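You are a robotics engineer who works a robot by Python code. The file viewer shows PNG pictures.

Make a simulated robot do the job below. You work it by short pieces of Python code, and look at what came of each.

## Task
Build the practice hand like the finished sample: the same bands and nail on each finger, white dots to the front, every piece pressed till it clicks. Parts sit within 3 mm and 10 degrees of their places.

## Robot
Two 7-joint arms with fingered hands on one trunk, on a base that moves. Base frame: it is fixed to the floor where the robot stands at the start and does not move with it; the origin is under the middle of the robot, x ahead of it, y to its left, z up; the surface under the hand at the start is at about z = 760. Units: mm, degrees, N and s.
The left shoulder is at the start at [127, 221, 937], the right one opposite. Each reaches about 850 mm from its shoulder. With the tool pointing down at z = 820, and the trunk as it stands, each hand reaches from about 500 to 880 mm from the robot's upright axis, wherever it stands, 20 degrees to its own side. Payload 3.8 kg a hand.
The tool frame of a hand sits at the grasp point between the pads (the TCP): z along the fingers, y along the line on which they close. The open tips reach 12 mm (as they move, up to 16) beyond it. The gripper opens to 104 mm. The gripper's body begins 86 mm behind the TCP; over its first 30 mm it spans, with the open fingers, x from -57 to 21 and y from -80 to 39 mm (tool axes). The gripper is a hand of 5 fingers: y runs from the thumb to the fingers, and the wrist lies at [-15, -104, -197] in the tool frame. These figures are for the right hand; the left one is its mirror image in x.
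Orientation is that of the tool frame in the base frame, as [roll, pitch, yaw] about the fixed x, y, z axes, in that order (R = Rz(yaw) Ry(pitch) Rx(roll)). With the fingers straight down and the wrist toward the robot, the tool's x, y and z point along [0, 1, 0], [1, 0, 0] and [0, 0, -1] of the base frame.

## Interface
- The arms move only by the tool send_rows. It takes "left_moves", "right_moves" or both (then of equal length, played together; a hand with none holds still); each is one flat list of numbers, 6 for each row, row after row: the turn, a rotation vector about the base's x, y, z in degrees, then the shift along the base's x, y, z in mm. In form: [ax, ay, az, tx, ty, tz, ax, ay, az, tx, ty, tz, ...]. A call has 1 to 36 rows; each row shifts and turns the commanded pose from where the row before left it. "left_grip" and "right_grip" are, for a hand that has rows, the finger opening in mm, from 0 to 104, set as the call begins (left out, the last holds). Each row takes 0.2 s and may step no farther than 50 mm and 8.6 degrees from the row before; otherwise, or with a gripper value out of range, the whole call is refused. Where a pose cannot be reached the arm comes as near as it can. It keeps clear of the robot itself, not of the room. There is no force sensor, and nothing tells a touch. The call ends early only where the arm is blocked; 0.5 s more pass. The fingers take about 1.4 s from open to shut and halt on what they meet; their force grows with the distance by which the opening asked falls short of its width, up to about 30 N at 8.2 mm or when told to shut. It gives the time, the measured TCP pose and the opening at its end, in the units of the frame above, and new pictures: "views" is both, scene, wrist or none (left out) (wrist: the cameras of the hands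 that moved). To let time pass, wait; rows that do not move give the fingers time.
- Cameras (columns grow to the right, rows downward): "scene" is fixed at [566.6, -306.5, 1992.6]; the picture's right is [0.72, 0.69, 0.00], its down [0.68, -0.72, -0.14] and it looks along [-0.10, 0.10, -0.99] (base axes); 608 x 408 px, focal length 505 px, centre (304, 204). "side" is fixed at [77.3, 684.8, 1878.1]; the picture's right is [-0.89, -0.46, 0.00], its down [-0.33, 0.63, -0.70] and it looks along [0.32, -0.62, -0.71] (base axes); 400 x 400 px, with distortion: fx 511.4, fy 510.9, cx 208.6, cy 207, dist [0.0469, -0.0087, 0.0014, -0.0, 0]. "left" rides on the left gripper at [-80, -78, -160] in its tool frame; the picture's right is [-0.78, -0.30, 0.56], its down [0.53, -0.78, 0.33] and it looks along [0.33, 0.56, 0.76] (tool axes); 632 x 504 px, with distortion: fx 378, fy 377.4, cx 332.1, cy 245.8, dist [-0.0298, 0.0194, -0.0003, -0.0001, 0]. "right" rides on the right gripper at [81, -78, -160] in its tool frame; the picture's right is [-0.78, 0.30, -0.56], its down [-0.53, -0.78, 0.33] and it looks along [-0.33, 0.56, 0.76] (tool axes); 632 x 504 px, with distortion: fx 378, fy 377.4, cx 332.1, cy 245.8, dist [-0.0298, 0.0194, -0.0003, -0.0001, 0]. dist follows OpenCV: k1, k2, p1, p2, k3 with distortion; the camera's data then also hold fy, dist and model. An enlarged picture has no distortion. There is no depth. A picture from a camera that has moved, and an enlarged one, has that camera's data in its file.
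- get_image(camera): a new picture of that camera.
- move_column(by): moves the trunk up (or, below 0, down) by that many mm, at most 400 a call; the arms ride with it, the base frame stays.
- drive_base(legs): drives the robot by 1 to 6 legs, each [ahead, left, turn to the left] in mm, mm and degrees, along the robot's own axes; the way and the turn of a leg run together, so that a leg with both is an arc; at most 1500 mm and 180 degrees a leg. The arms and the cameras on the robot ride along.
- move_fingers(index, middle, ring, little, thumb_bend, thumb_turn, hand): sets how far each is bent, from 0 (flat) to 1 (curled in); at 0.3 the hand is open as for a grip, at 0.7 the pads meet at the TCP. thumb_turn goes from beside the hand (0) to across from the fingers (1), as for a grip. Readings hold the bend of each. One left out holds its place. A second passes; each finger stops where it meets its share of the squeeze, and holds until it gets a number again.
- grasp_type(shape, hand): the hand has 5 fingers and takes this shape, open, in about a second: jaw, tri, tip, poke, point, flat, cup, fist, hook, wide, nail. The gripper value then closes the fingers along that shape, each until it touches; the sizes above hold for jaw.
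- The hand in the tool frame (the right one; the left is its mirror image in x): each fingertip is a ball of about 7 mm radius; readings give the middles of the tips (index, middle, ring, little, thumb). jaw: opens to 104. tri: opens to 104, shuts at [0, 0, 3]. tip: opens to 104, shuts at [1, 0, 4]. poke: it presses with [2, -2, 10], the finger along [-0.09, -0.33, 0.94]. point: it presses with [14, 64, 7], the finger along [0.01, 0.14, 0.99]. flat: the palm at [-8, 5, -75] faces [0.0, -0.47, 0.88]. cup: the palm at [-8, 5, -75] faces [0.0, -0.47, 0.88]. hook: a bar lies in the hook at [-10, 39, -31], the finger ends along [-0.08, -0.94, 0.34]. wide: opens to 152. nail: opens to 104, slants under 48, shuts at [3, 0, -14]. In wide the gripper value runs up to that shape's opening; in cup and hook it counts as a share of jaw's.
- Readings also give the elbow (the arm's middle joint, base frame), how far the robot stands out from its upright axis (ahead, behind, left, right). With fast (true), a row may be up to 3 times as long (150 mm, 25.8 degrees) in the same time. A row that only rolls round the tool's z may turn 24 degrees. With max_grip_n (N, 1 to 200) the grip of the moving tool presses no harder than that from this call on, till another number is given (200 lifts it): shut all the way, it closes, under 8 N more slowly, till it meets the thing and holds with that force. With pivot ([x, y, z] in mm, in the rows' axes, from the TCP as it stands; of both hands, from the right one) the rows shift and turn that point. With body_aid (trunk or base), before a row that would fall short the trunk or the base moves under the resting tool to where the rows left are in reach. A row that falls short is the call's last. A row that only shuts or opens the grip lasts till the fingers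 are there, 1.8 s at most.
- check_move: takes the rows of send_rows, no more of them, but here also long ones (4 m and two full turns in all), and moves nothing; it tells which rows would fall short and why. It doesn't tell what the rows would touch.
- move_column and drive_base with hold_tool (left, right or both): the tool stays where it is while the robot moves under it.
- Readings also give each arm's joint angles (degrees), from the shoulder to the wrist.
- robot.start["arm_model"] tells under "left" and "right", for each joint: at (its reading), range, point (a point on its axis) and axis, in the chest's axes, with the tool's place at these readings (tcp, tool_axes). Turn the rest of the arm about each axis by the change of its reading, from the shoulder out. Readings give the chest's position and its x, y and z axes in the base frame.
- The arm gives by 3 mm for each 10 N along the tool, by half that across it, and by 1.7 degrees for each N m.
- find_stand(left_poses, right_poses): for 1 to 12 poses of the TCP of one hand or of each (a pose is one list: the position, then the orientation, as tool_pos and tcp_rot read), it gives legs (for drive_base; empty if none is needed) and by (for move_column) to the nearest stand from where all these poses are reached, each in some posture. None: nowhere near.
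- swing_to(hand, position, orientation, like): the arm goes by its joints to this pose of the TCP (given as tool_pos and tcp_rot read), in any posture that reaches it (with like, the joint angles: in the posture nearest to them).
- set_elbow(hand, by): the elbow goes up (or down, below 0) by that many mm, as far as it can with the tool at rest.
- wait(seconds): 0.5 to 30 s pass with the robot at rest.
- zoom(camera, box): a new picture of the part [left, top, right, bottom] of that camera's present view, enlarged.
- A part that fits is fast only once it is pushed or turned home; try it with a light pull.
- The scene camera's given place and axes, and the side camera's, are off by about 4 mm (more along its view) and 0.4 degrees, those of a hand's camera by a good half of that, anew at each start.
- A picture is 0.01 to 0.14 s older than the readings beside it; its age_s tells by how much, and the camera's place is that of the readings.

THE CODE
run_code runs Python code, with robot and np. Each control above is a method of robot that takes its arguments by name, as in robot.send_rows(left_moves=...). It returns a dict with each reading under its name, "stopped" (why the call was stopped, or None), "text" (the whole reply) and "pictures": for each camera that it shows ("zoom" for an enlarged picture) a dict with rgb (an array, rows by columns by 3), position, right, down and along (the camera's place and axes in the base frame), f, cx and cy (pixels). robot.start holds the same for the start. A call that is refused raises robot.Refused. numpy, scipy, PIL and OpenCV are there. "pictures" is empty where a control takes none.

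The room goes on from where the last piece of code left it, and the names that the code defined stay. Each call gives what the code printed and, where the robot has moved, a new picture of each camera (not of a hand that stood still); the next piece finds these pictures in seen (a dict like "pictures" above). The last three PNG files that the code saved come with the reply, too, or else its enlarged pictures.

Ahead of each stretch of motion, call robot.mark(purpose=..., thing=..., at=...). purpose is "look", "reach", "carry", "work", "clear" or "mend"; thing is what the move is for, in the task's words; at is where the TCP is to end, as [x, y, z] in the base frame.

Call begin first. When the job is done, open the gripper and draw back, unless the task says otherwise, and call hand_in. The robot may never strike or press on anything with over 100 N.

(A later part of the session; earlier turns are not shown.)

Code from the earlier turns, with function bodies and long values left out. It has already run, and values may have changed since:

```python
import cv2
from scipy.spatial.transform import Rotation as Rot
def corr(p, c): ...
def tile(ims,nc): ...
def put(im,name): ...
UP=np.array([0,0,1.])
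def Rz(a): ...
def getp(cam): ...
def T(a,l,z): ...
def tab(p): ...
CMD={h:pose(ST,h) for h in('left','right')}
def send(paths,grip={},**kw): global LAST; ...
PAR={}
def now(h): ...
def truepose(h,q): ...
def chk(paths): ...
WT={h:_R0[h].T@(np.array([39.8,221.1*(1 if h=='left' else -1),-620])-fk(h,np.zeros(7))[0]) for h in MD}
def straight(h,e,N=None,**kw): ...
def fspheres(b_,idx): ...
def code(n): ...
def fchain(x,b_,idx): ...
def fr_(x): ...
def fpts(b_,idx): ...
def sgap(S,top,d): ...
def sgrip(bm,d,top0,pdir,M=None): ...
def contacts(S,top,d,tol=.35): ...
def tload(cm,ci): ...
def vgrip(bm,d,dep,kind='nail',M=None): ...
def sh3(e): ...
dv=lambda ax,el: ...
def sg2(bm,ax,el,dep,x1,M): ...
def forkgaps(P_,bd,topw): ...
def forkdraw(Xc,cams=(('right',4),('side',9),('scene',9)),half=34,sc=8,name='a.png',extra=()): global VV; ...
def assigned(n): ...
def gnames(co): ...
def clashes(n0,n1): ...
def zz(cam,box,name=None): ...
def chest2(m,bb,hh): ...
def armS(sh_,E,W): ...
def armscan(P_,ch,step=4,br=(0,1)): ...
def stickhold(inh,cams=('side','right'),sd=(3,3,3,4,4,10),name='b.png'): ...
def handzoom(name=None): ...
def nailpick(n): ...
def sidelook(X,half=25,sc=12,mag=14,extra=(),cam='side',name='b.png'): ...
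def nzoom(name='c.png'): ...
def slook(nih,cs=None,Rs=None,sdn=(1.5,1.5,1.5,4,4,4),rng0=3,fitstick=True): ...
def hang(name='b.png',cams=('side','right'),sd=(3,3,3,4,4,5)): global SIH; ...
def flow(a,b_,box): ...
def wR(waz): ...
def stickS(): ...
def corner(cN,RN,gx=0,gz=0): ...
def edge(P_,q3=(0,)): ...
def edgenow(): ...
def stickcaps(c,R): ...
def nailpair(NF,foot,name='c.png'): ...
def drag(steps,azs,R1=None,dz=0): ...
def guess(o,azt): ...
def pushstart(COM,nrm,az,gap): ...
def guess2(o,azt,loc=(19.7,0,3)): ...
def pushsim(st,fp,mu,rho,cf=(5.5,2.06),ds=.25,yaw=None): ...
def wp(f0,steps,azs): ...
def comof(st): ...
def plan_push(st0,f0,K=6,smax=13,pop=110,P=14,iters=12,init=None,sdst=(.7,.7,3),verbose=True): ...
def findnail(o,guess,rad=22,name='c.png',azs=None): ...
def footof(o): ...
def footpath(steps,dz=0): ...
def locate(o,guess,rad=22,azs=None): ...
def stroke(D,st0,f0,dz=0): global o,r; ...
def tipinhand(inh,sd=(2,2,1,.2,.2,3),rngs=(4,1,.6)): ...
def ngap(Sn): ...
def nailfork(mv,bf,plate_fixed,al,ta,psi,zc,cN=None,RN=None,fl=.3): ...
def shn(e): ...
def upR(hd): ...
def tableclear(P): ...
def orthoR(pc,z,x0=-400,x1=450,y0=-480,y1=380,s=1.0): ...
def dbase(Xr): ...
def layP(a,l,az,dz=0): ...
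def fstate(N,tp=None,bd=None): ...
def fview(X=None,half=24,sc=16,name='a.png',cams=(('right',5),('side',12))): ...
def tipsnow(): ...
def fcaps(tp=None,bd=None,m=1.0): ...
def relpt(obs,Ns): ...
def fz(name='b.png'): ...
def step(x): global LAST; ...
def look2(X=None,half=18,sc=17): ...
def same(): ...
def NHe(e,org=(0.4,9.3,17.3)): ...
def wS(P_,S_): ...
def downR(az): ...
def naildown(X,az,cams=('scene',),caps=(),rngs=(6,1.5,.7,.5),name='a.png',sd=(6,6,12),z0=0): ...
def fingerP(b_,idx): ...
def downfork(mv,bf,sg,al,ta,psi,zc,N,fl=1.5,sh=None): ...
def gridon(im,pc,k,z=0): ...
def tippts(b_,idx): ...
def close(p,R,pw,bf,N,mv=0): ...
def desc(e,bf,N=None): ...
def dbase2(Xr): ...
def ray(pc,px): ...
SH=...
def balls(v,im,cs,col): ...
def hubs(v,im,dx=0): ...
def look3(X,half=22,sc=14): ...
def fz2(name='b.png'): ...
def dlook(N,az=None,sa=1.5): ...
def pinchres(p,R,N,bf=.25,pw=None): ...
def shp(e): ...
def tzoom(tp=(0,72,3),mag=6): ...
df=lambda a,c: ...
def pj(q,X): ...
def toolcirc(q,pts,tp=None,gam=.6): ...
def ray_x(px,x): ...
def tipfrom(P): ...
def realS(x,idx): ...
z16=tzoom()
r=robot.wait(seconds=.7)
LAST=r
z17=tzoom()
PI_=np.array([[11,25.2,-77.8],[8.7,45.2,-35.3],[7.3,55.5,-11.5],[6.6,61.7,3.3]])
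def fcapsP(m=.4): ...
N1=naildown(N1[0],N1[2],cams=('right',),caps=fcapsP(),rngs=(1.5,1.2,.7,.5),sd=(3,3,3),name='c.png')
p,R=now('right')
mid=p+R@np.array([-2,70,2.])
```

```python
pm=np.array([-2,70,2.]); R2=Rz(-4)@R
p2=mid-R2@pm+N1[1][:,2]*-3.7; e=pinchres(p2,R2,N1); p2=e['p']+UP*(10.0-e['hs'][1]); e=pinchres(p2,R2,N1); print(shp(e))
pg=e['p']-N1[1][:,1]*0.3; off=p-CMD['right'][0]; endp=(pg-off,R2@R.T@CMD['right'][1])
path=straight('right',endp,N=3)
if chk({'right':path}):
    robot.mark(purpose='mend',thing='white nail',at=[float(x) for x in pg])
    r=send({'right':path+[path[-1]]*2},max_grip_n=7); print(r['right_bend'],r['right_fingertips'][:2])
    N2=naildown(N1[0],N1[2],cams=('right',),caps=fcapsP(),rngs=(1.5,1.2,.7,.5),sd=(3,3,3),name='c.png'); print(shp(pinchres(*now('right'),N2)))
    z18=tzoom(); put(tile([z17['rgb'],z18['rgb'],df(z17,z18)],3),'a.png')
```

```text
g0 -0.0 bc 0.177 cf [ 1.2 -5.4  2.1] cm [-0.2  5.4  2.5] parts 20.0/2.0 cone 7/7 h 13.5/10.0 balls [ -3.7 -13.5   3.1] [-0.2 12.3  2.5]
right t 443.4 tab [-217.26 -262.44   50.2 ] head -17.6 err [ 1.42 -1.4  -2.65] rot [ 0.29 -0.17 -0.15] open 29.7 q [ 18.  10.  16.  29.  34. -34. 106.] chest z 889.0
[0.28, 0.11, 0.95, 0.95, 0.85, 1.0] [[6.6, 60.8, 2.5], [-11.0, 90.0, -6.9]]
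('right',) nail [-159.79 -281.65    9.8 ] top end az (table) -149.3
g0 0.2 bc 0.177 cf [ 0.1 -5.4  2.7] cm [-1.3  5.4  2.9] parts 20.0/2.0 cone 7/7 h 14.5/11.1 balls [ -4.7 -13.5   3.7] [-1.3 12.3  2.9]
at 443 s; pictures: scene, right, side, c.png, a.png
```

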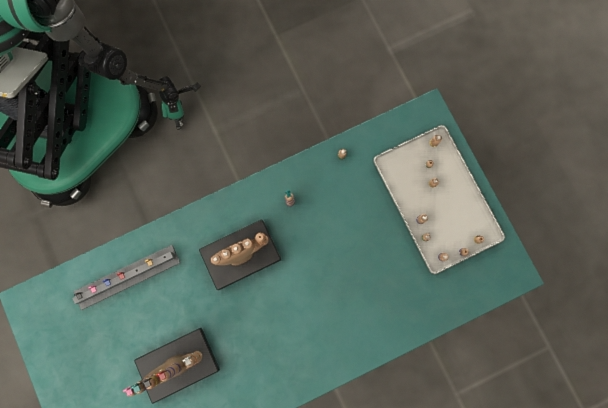

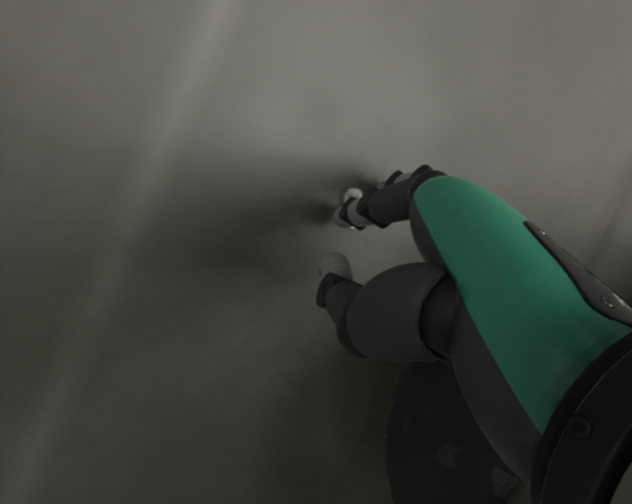

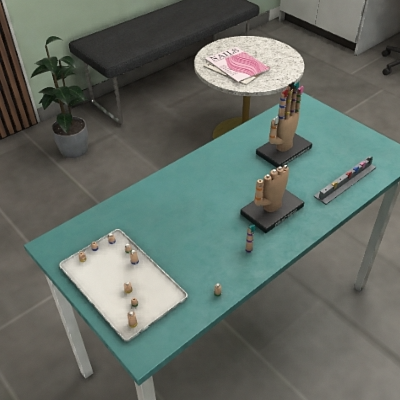

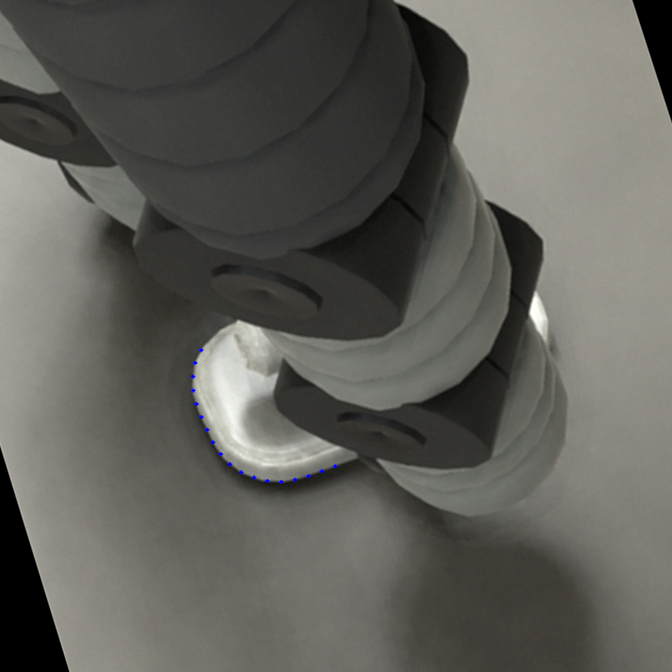

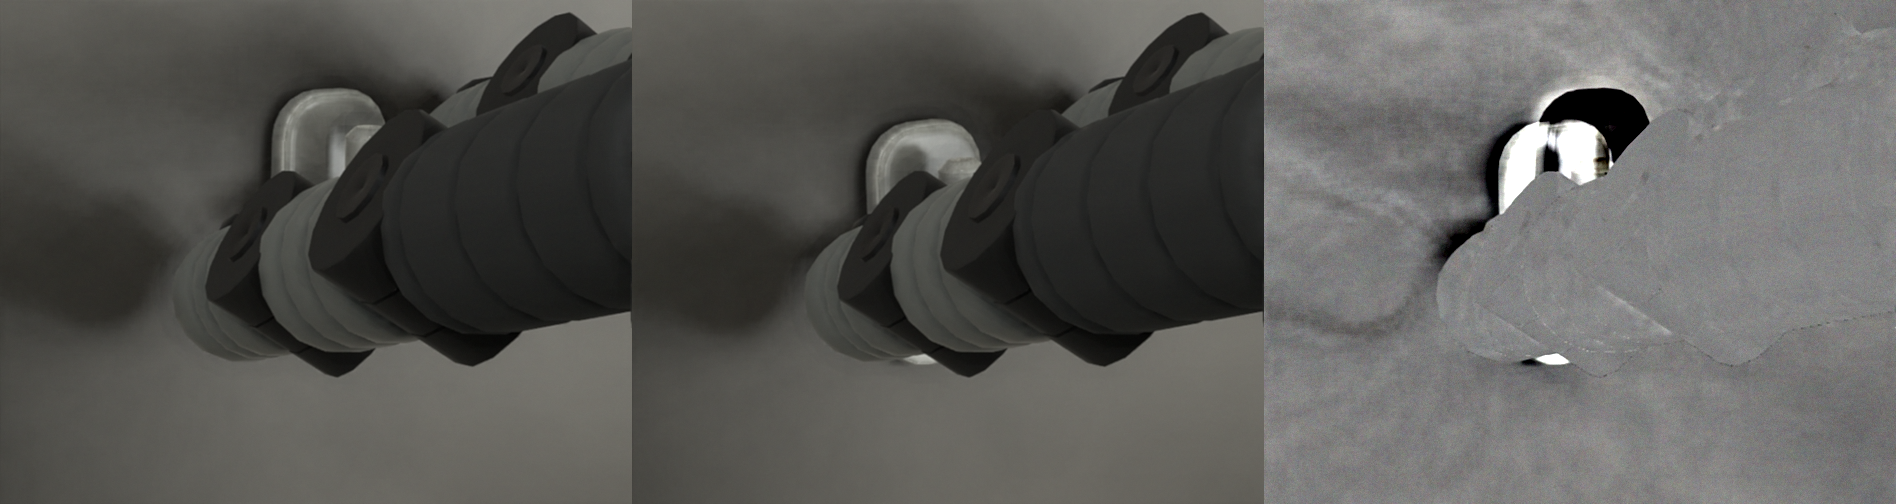

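```python
robot.mark(purpose='mend',thing='white nail',at=[float(x) for x in now('right')[0]])
r=robot.move_fingers(middle=.185,hand='right'); LAST=r; print(r['clock'],r['right_bend'],r['right_fingertips'][:2])
z19=tzoom()
N3=naildown(N2[0],N2[2],cams=('right',),caps=fcapsP(),rngs=(1.5,1.2,.7,.5),sd=(3,3,8),name='c.png'); print(shp(pinchres(*now('right'),N3)))
put(tile([z18['rgb'],z19['rgb'],df(z18,z19)],3),'a.png')
```

```text
444.4 [0.28, 0.18, 0.95, 0.95, 0.85, 1.0] [[6.6, 60.8, 2.5], [-11.3, 80.4, -1.0]]
('right',) nail [-160.62 -281.82    9.8 ] top end az (table) -153.1
g0 -0.2 bc 0.176 cf [ 0.2 -5.4  2.4] cm [-1.1  5.4  1.2] parts 20.0/2.0 cone 10/10 h 14.4/10.9 balls [ -4.6 -13.4   4. ] [-1.1 12.4  1.2]
at 445 s; pictures: scene, side, c.png, a.png
```

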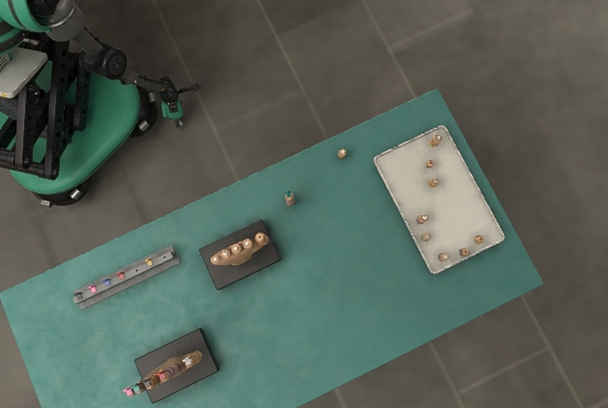

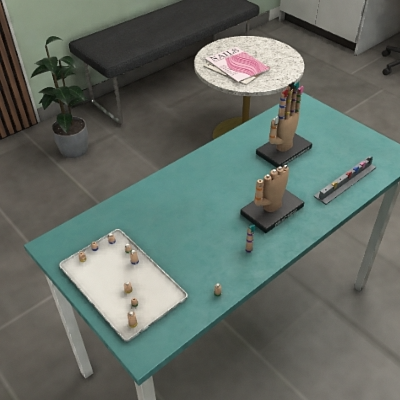

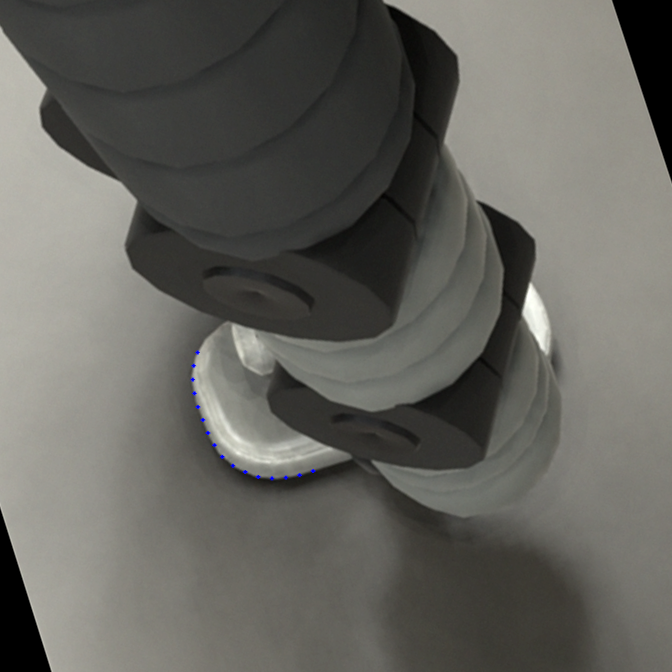

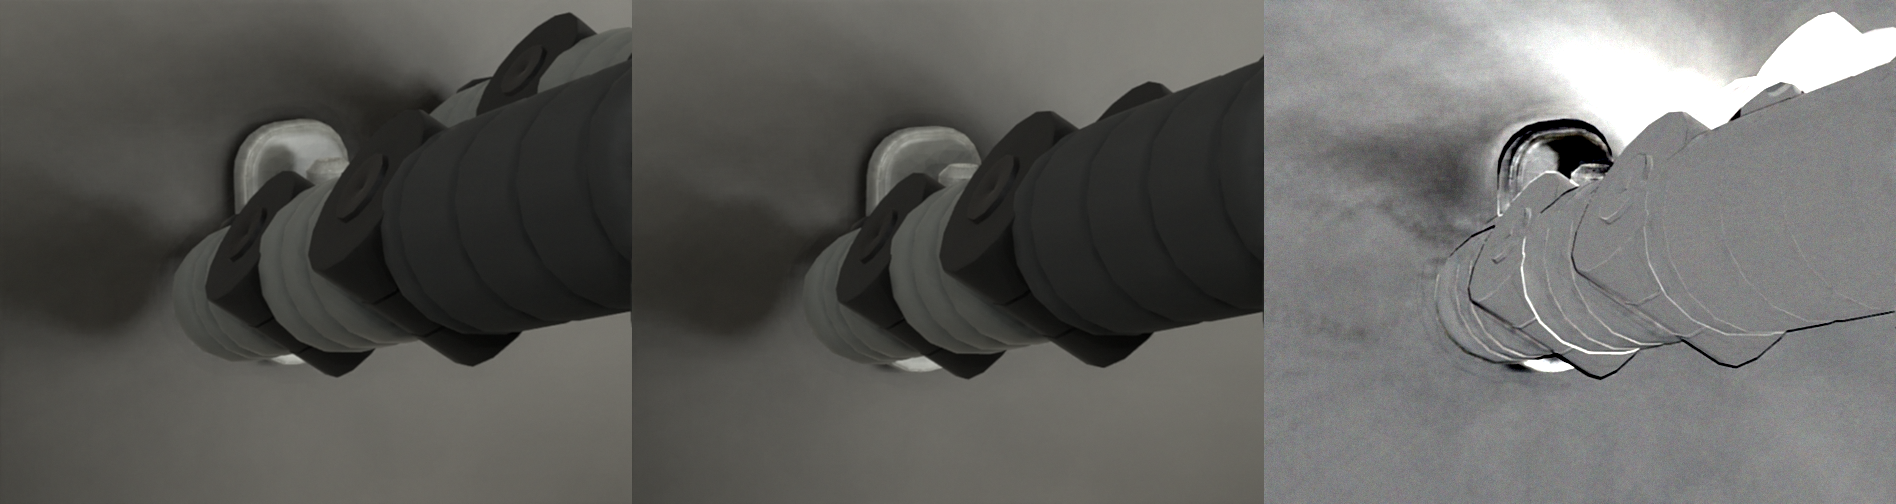

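```python
robot.mark(purpose='mend',thing='white nail',at=[float(x) for x in CMD['right'][0]+UP*10])
s=CMD['right']; r=send({'right':[(s[0]+UP*d,s[1]) for d in(1.5,4.5,8,10)]}); print(r['clock'],r['right_bend'],r['right_fingertips'][:2])
z20=tzoom()
r=robot.wait(seconds=2); LAST=r; print(r['clock'],r['right_bend'],r['right_fingertips'][:2])
z21=tzoom()
put(tile([z20['rgb'],df(z19,z20),z21['rgb'],df(z20,z21)],2),'a.png')
```

```text
right t 445.9 tab [-217.79 -261.89   62.  ] head -17.6 err [ 0.89 -0.85 -0.85] rot [ 0.29 -0.17 -0.15] open 22.2 q [ 13.   9.  16.  38.  32. -37. 110.] chest z 889.0
445.9 [0.34, 0.18, 0.95, 0.95, 0.86, 1.0] [[6.1, 52.5, 5.6], [-11.3, 80.4, -1.0]]
447.9 [0.28, 0.18, 0.95, 0.95, 0.86, 1.0] [[6.4, 61.2, 1.3], [-11.3, 80.4, -1.0]]
at 448 s; pictures: scene, right, side, a.png
```

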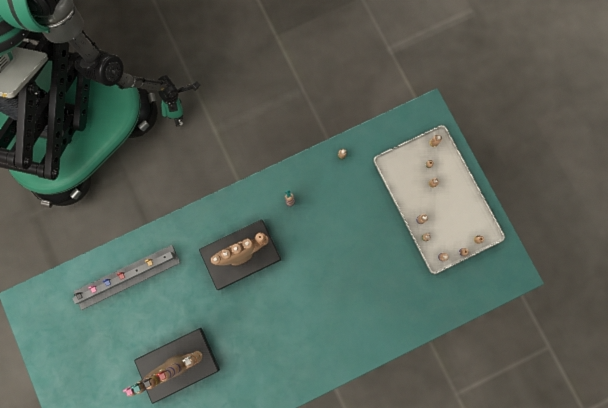

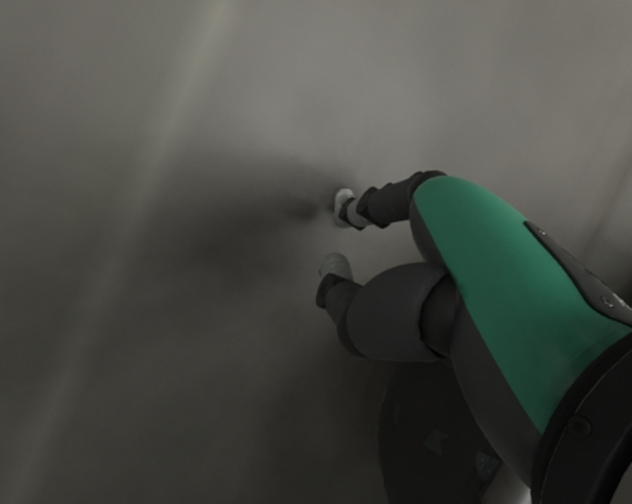

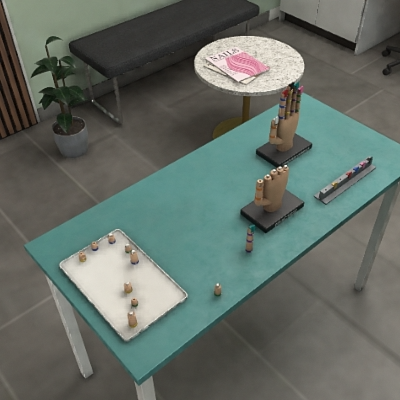

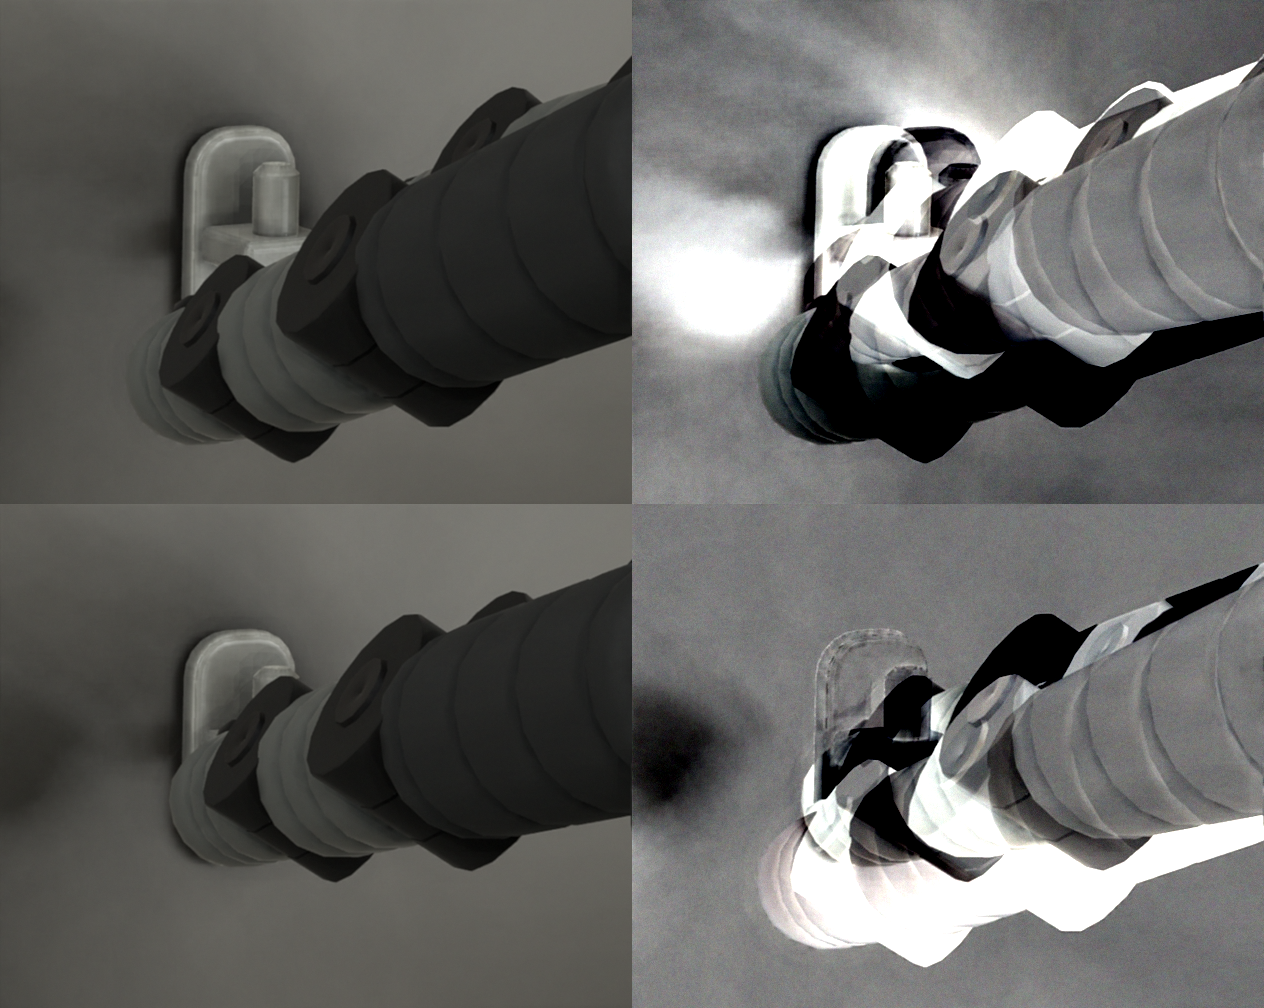

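```python
robot.mark(purpose='mend',thing='white nail',at=[float(x) for x in now('right')[0]-UP*10.5])
r=robot.move_fingers(index=.32,middle=.13,hand='right'); LAST=r; print(r['clock'],r['right_bend'],r['right_fingertips'][:2])
N4=naildown(N3[0],N3[2],cams=('right',),caps=fcaps(m=1),rngs=(1.5,1.2,.7,.5),sd=(3,3,6),name='c.png')
p,R=now('right'); print(tab(p),tab(CMD['right'][0]))
for dpsi in (-2,-4):
  for dz in (0,.5):
    R2=Rz(dpsi)@R; mid=p+R@pm; p2=mid-R2@pm+N4[1][:,2]*dz-UP*12; e=pinchres(p2,R2,N4); p2=e['p']+UP*(10.2-e['hs'][1]); e=pinchres(p2,R2,N4); print(dpsi,dz,shp(e),tab(e['p']))
```

```text
448.8 [0.32, 0.13, 0.95, 0.95, 0.86, 1.0] [[5.5, 56.6, 3.9], [-10.5, 87.7, -5.1]]
('right',) nail [-161.12 -280.42    9.8 ] top end az (table) -154.2
[-218.06 -261.49   61.99] [-218.68 -261.04   62.85]
-2 0 g0 -0.0 bc 0.176 cf [ 1.  -5.4  1.3] cm [-0.4  5.4  0.4] parts 20.0/2.0 cone 8/8 h 13.7/10.2 balls [ -3.9 -13.5   2.8] [-0.4 12.4  0.4] [-217.92 -258.39   51.  ]
-2 0.5 g0 0.0 bc 0.176 cf [ 1.  -5.4  1.8] cm [-0.4  5.4  0.9] parts 20.0/2.0 cone 8/8 h 13.7/10.2 balls [ -3.9 -13.5   3.3] [-0.4 12.4  0.9] [-218.37 -258.6    51.  ]
-4 0 g0 0.0 bc 0.177 cf [ 1.  -5.4  1.1] cm [-0.4  5.4  1. ] parts 20.0/2.0 cone 7/7 h 13.7/10.2 balls [ -3.9 -13.5   2.3] [-0.4 12.3  1. ] [-217.15 -256.48   50.97]
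-4 0.5 g0 -0.0 bc 0.177 cf [ 1.  -5.4  1.6] cm [-0.4  5.4  1.5] parts 20.0/2.0 cone 7/7 h 13.7/10.2 balls [ -3.9 -13.5   2.8] [-0.4 12.3  1.5] [-217.6  -256.7    50.97]
at 449 s; pictures: scene, right, side, c.png
```

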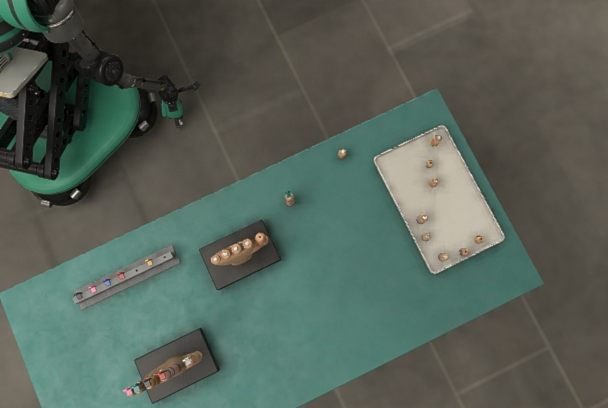

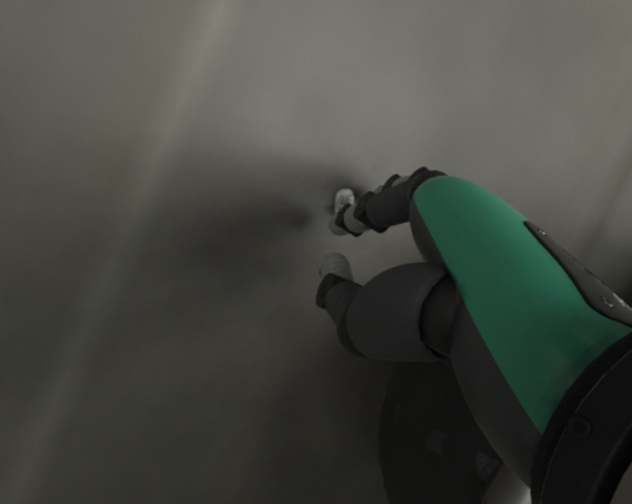

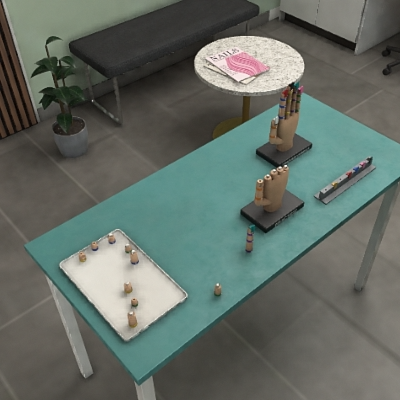

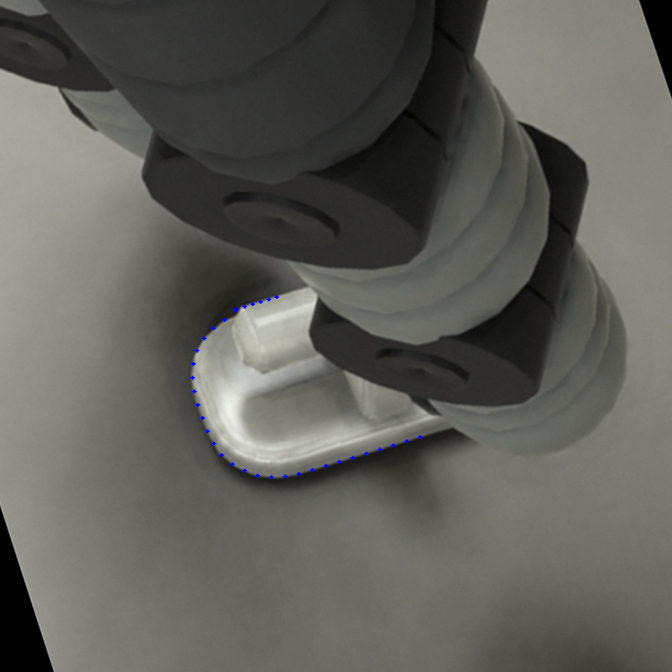

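```python
R2=Rz(-5.5)@R; p2=mid-R2@pm+N4[1][:,2]*1.4-UP*12; e=pinchres(p2,R2,N4); p2=e['p']+UP*(10.2-e['hs'][1]); e=pinchres(p2,R2,N4); print(shp(e))
pg=e['p']-N4[1][:,1]*0.4; off=T(1.1,-.8,-2.0); endp=(pg-off,R2@R.T@CMD['right'][1])
path=straight('right',endp,N=4); print(np.linalg.norm(endp[0]+endp[1]@WT['right']-SH))
if chk({'right':path}):
    r=send({'right':path},max_grip_n=30); print(r['right_bend'],r['right_fingertips'][:2])
    r=robot.move_fingers(index=.28,hand='right'); LAST=r; print(r['clock'],r['right_bend'],r['right_fingertips'][:2])
    N5=naildown(N4[0],N4[2],cams=('right',),caps=fcapsP(),rngs=(1.5,1.2,.7,.5),sd=(3,3,3),name='c.png'); print(shp(pinchres(*now('right'),N5)))
    z22=tzoom(); put(tile([z18['rgb'],z22['rgb'],df(z18,z22)],3),'a.png')
```

```text
g0 -0.0 bc 0.177 cf [ 1.  -5.4  2.4] cm [-0.4  5.4  2.8] parts 20.0/2.0 cone 8/8 h 13.7/10.2 balls [ -3.9 -13.5   3.4] [-0.4 12.3  2.8]
616.0375844649607
right t 450.0 tab [-217.71 -255.02   49.6 ] head -22.7 err [ 1.36 -0.5  -3.37] rot [0.14 0.05 0.32] open 25.5 q [ 19.  10.  18.  27.  36. -34. 108.] chest z 889.0
[0.32, 0.13, 0.95, 0.95, 0.86, 1.0] [[5.5, 56.6, 3.9], [-10.5, 87.7, -5.1]]
450.8 [0.3, 0.13, 0.95, 0.95, 0.86, 1.0] [[5.8, 57.8, 3.3], [-10.5, 87.7, -5.1]]
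('right',) nail [-161.21 -279.9     9.8 ] top end az (table) -153.6
g0 0.1 bc 0.177 cf [ 0.9 -5.4  3. ] cm [-0.6  5.4  3.5] parts 20.0/2.0 cone 8/8 h 13.8/10.4 balls [ -4.  -13.6   4. ] [-0.6 12.3  3.5]
at 451 s; pictures: scene, right, side, c.png, a.png
```

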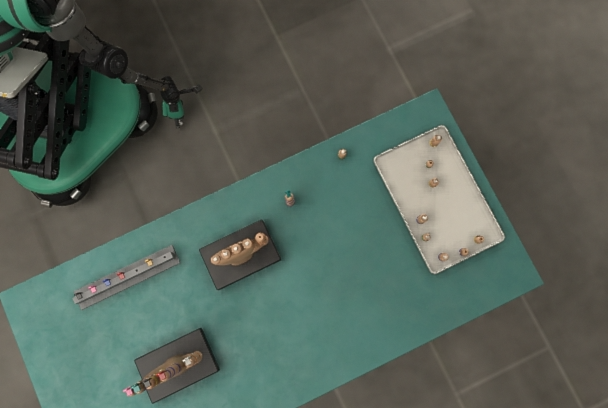

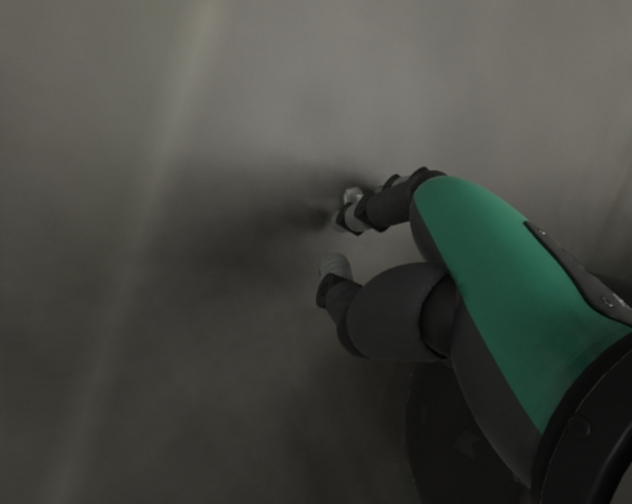

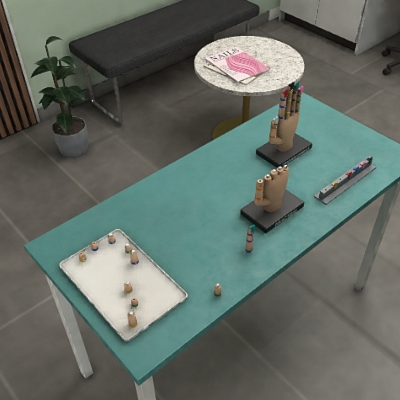

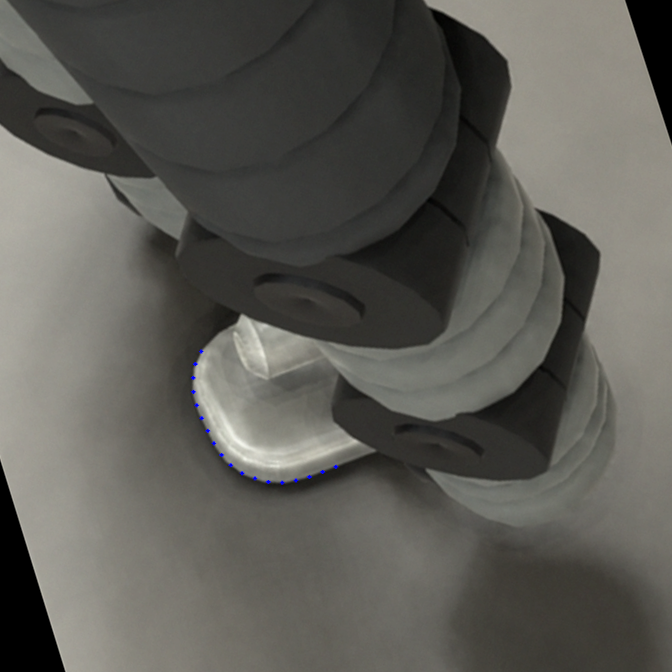

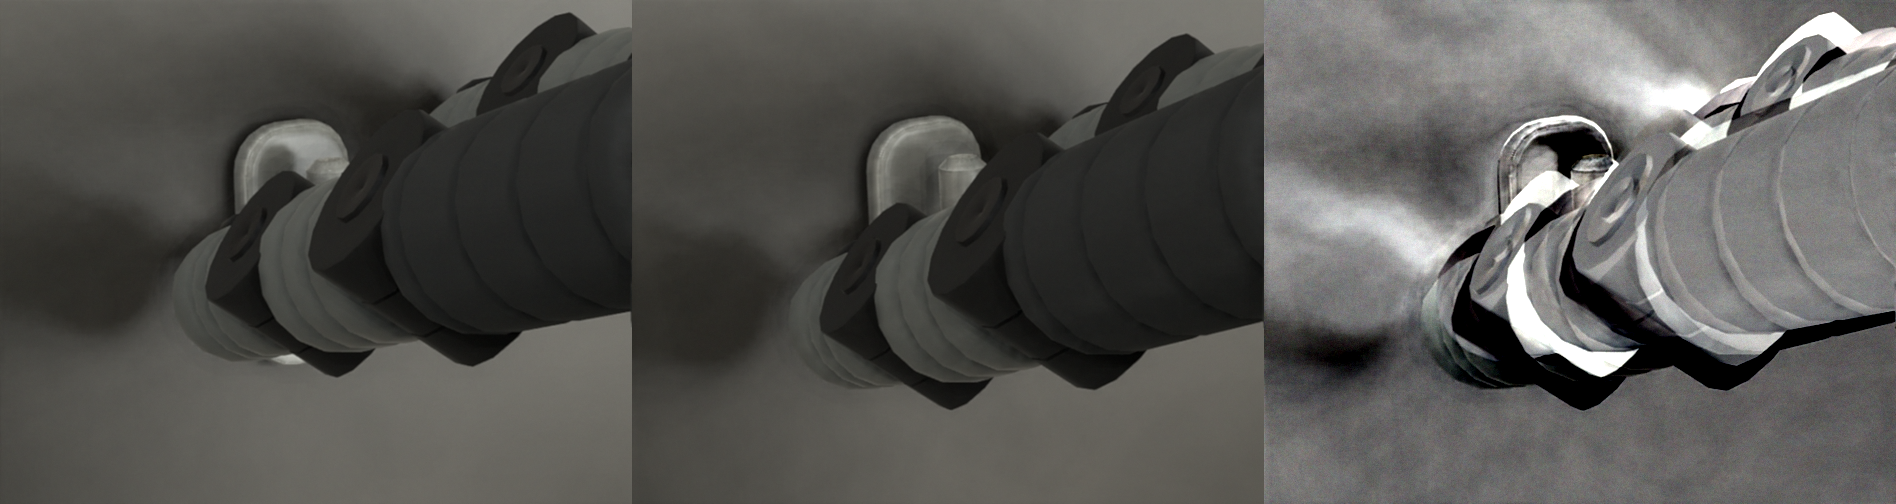

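```python
r=robot.wait(seconds=.8); LAST=r; print(r['clock'],r['right_bend'],r['right_fingertips'][:2])
z23=tzoom(); put(tile([z23['rgb'],df(z22,z23),df(z18,z23)],3),'a.png')
im=getp('right')['rgb']; put(cv2.resize(np.clip(255*(im/255.)**.6,0,255).astype(np.uint8)[100:420,250:632],None,fx=3,fy=3,interpolation=cv2.INTER_CUBIC),'b.png')
```

```text
451.6 [0.3, 0.13, 0.95, 0.95, 0.86, 1.0] [[5.8, 58.8, 2.8], [-10.5, 87.7, -5.1]]
at 452 s; pictures: scene, side, a.png, b.png
```

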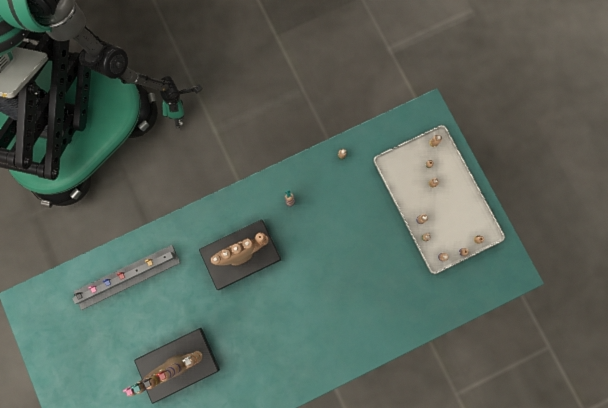

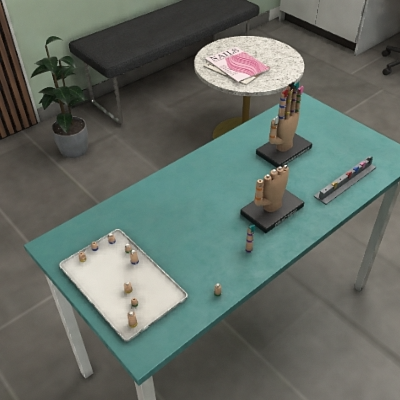

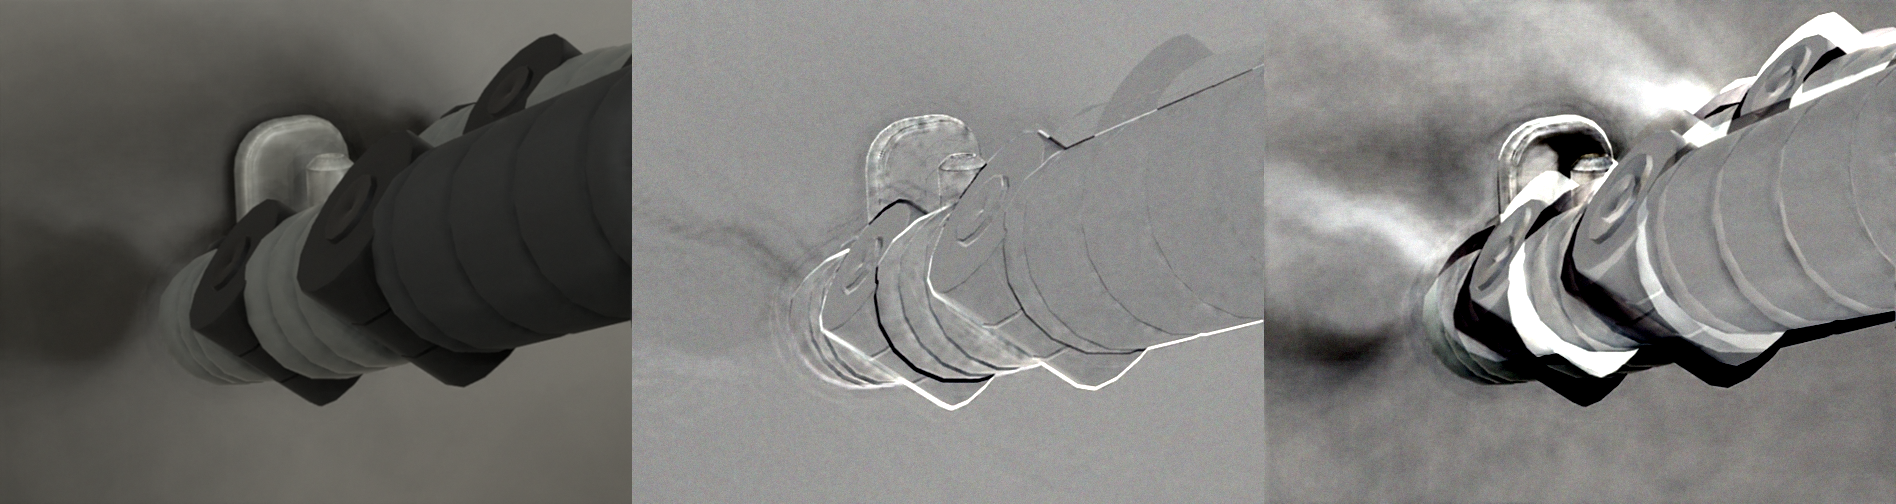

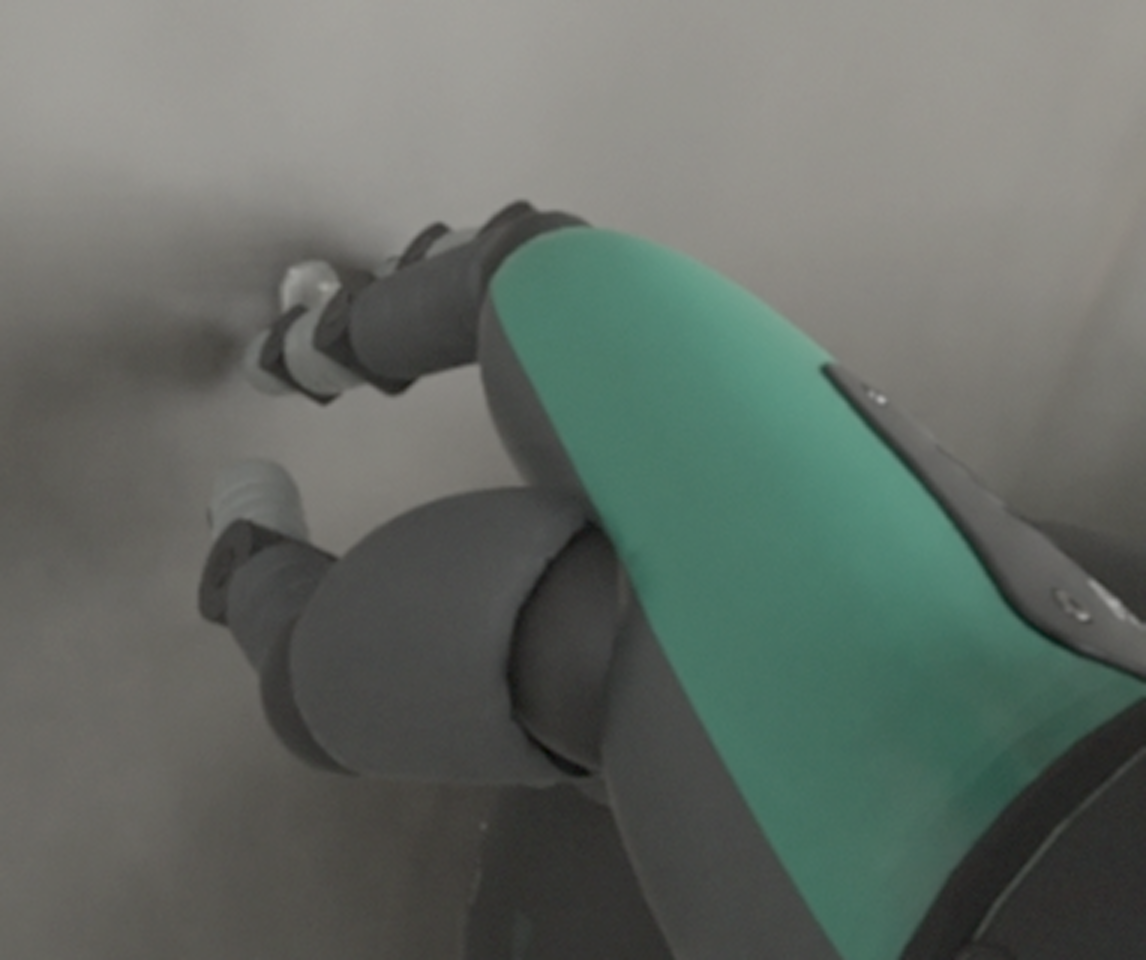

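```python
pc=corr(z23,PAR['right']); pt,Rt=truepose('right',z23)
for nm,px,xs in(('PIP cap',(702,416),(16.5,)),('DIP cap',(463,522),(14.0,14.3)),('ball',(454,630),(6.0,6.4))):
    print(nm,[ray_x(px,x).round(1) for x in xs])
PI_=np.array([[11,25.2,-77.8],[8.5,43.7,-34.5],[7.0,53.3,-10.5],[6.25,59.6,4.2]])
put(toolcirc(z23,[(PI_[3],6.8,'red'),(PI_[2]+[7.3,0,0],1,'red'),(PI_[1]+[8,0,0],1,'red')]+[(s[:3],.3,'yellow') for s in tipfrom(PI_) if s[4]==20 and abs(s[0]-6.3)>3]),'a.png')
N5=naildown(N5[0],N5[2],cams=('right',),caps=fcapsP(),rngs=(1.5,1.2,.7,.5),sd=(3,3,3),name='c.png')
p,R=now('right'); mid=p+R@pm; print(shp(pinchres(p,R,N5)))
for dpsi in (0,2):
  for dz in (-2.3,-2.7):
    R2=Rz(dpsi)@R; p2=mid-R2@pm+N5[1][:,2]*dz; e=pinchres(p2,R2,N5); print(dpsi,dz,shp(e),tab(e['p']-p))
```

```text
PIP cap [array([ 16.5,  43.5, -34.7])]
DIP cap [array([14. , 53.1, -9.7]), array([ 14.3,  52.5, -10.4])]
ball [array([ 6. , 59.9,  5. ]), array([ 6.4, 59.2,  4.1])]
('right',) nail [-161.26 -280.04    9.8 ] top end az (table) -153.7
g0 1.5 bc 0.189 cf [-3.  -5.4  3.8] cm [-1.   5.4  3.8] parts 20.0/2.0 cone 11/14 h 14.3/10.8 balls [ -4.5 -13.4   5.9] [-1.  12.2  5. ]
0 -2.3 g0 1.3 bc 0.187 cf [ 0.3 -5.4  2.6] cm [-0.9  5.4  2.5] parts 20.0/2.0 cone 6/6 h 14.3/10.7 balls [ -4.5 -13.6   3.6] [-0.9 12.3  2.5] [ 2.65 -0.17  0.  ]
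0 -2.7 g0 1.3 bc 0.187 cf [ 0.3 -5.4  2.2] cm [-0.9  5.4  2.1] parts 20.0/2.0 cone 6/6 h 14.3/10.7 balls [ -4.5 -13.6   3.2] [-0.9 12.3  2.1] [3.01 0.01 0.  ]
2 -2.3 g0 1.3 bc 0.187 cf [ 0.3 -5.4  2.8] cm [-0.9  5.4  2. ] parts 20.0/2.0 cone 8/8 h 14.3/10.7 balls [ -4.5 -13.6   4. ] [-0.9 12.3  2. ] [ 1.81 -2.    0.  ]
2 -2.7 g0 1.3 bc 0.187 cf [ 0.3 -5.4  2.4] cm [-0.9  5.4  1.6] parts 20.0/2.0 cone 8/8 h 14.3/10.7 balls [ -4.5 -13.6   3.6] [-0.9 12.3  1.6] [ 2.17 -1.83  0.  ]
at 452 s; pictures: a.png, c.png
```

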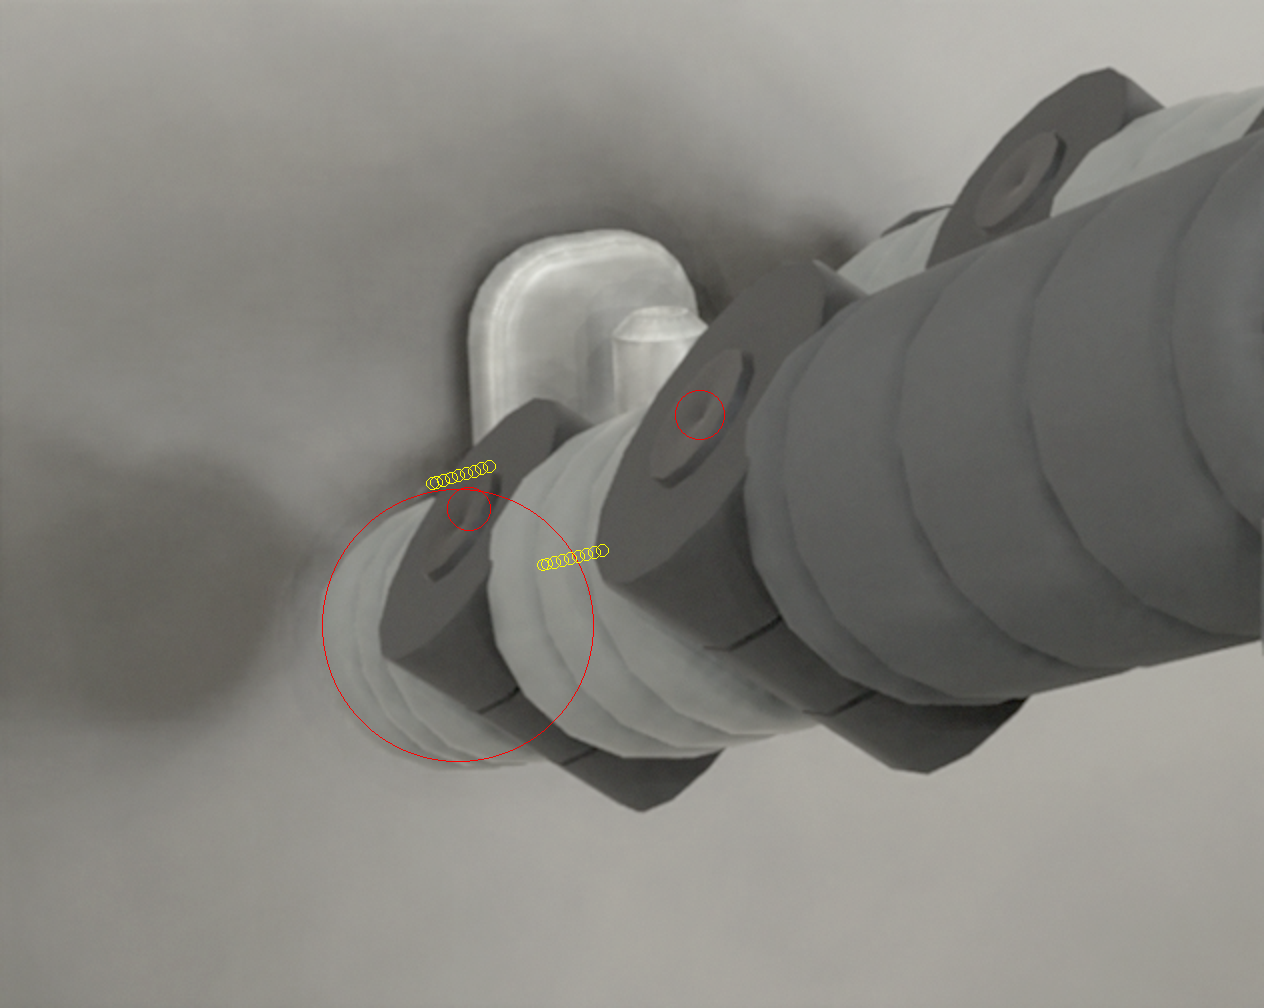

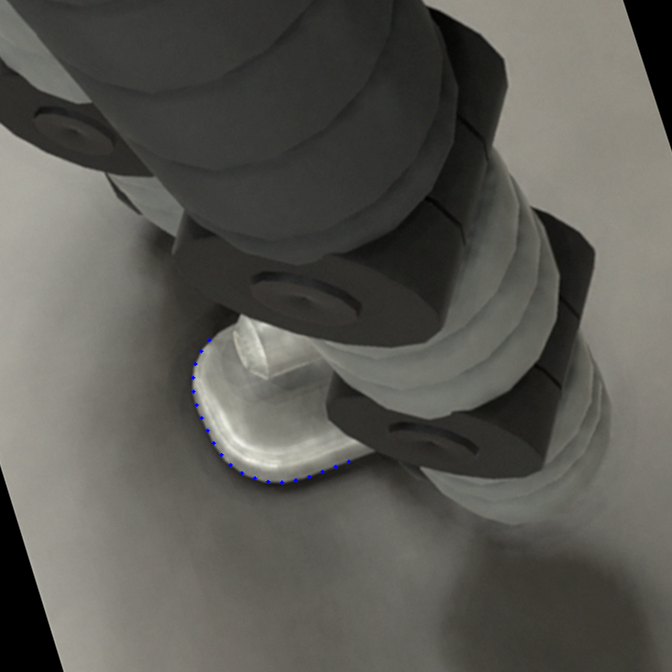

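```python
R2=Rz(-1)@R; p2=mid-R2@pm+N5[1][:,2]*-2.4-UP*.4; e=pinchres(p2,R2,N5); print(shp(e))
d=e['p']-N5[1][:,1]*.1-p
r=send({'right':straight('right',(CMD['right'][0]+d,Rz(-1)@CMD['right'][1]),N=2)}); print(r['right_bend'],r['right_fingertips'][:2])
N6=naildown(N5[0],N5[2],cams=('right',),caps=fcapsP(),rngs=(1.5,1.2,.7,.5),sd=(3,3,3),name='c.png'); print(shp(pinchres(*now('right'),N6)))
z24=tzoom(); put(tile([z24['rgb'],df(z23,z24)],2),'a.png')
```

```text
g0 1.3 bc 0.187 cf [ 0.7 -5.4  2.4] cm [-0.5  5.4  2.6] parts 20.0/2.0 cone 7/7 h 13.9/10.3 balls [ -4.1 -13.6   3.2] [-0.5 12.3  2.6]
right t 452.3 tab [-215.03 -252.51   51.  ] head -24.1 err [ 0.91  1.13 -1.57] rot [ 0.11 -0.05 -0.06] open 27.9 q [ 20.  10.  19.  26.  37. -33. 107.] chest z 889.1
[0.29, 0.13, 0.95, 0.95, 0.86, 1.0] [[5.8, 58.8, 2.8], [-9.9, 87.1, -5.5]]
('right',) nail [-160.24 -279.82    9.8 ] top end az (table) -153.8
g0 1.1 bc 0.187 cf [ 0.5 -5.4  2.2] cm [-0.7  5.4  2.5] parts 20.0/2.0 cone 7/7 h 14.1/10.5 balls [ -4.3 -13.6   3.1] [-0.7 12.3  2.5]
at 452 s; pictures: scene, right, side, c.png, a.png
```

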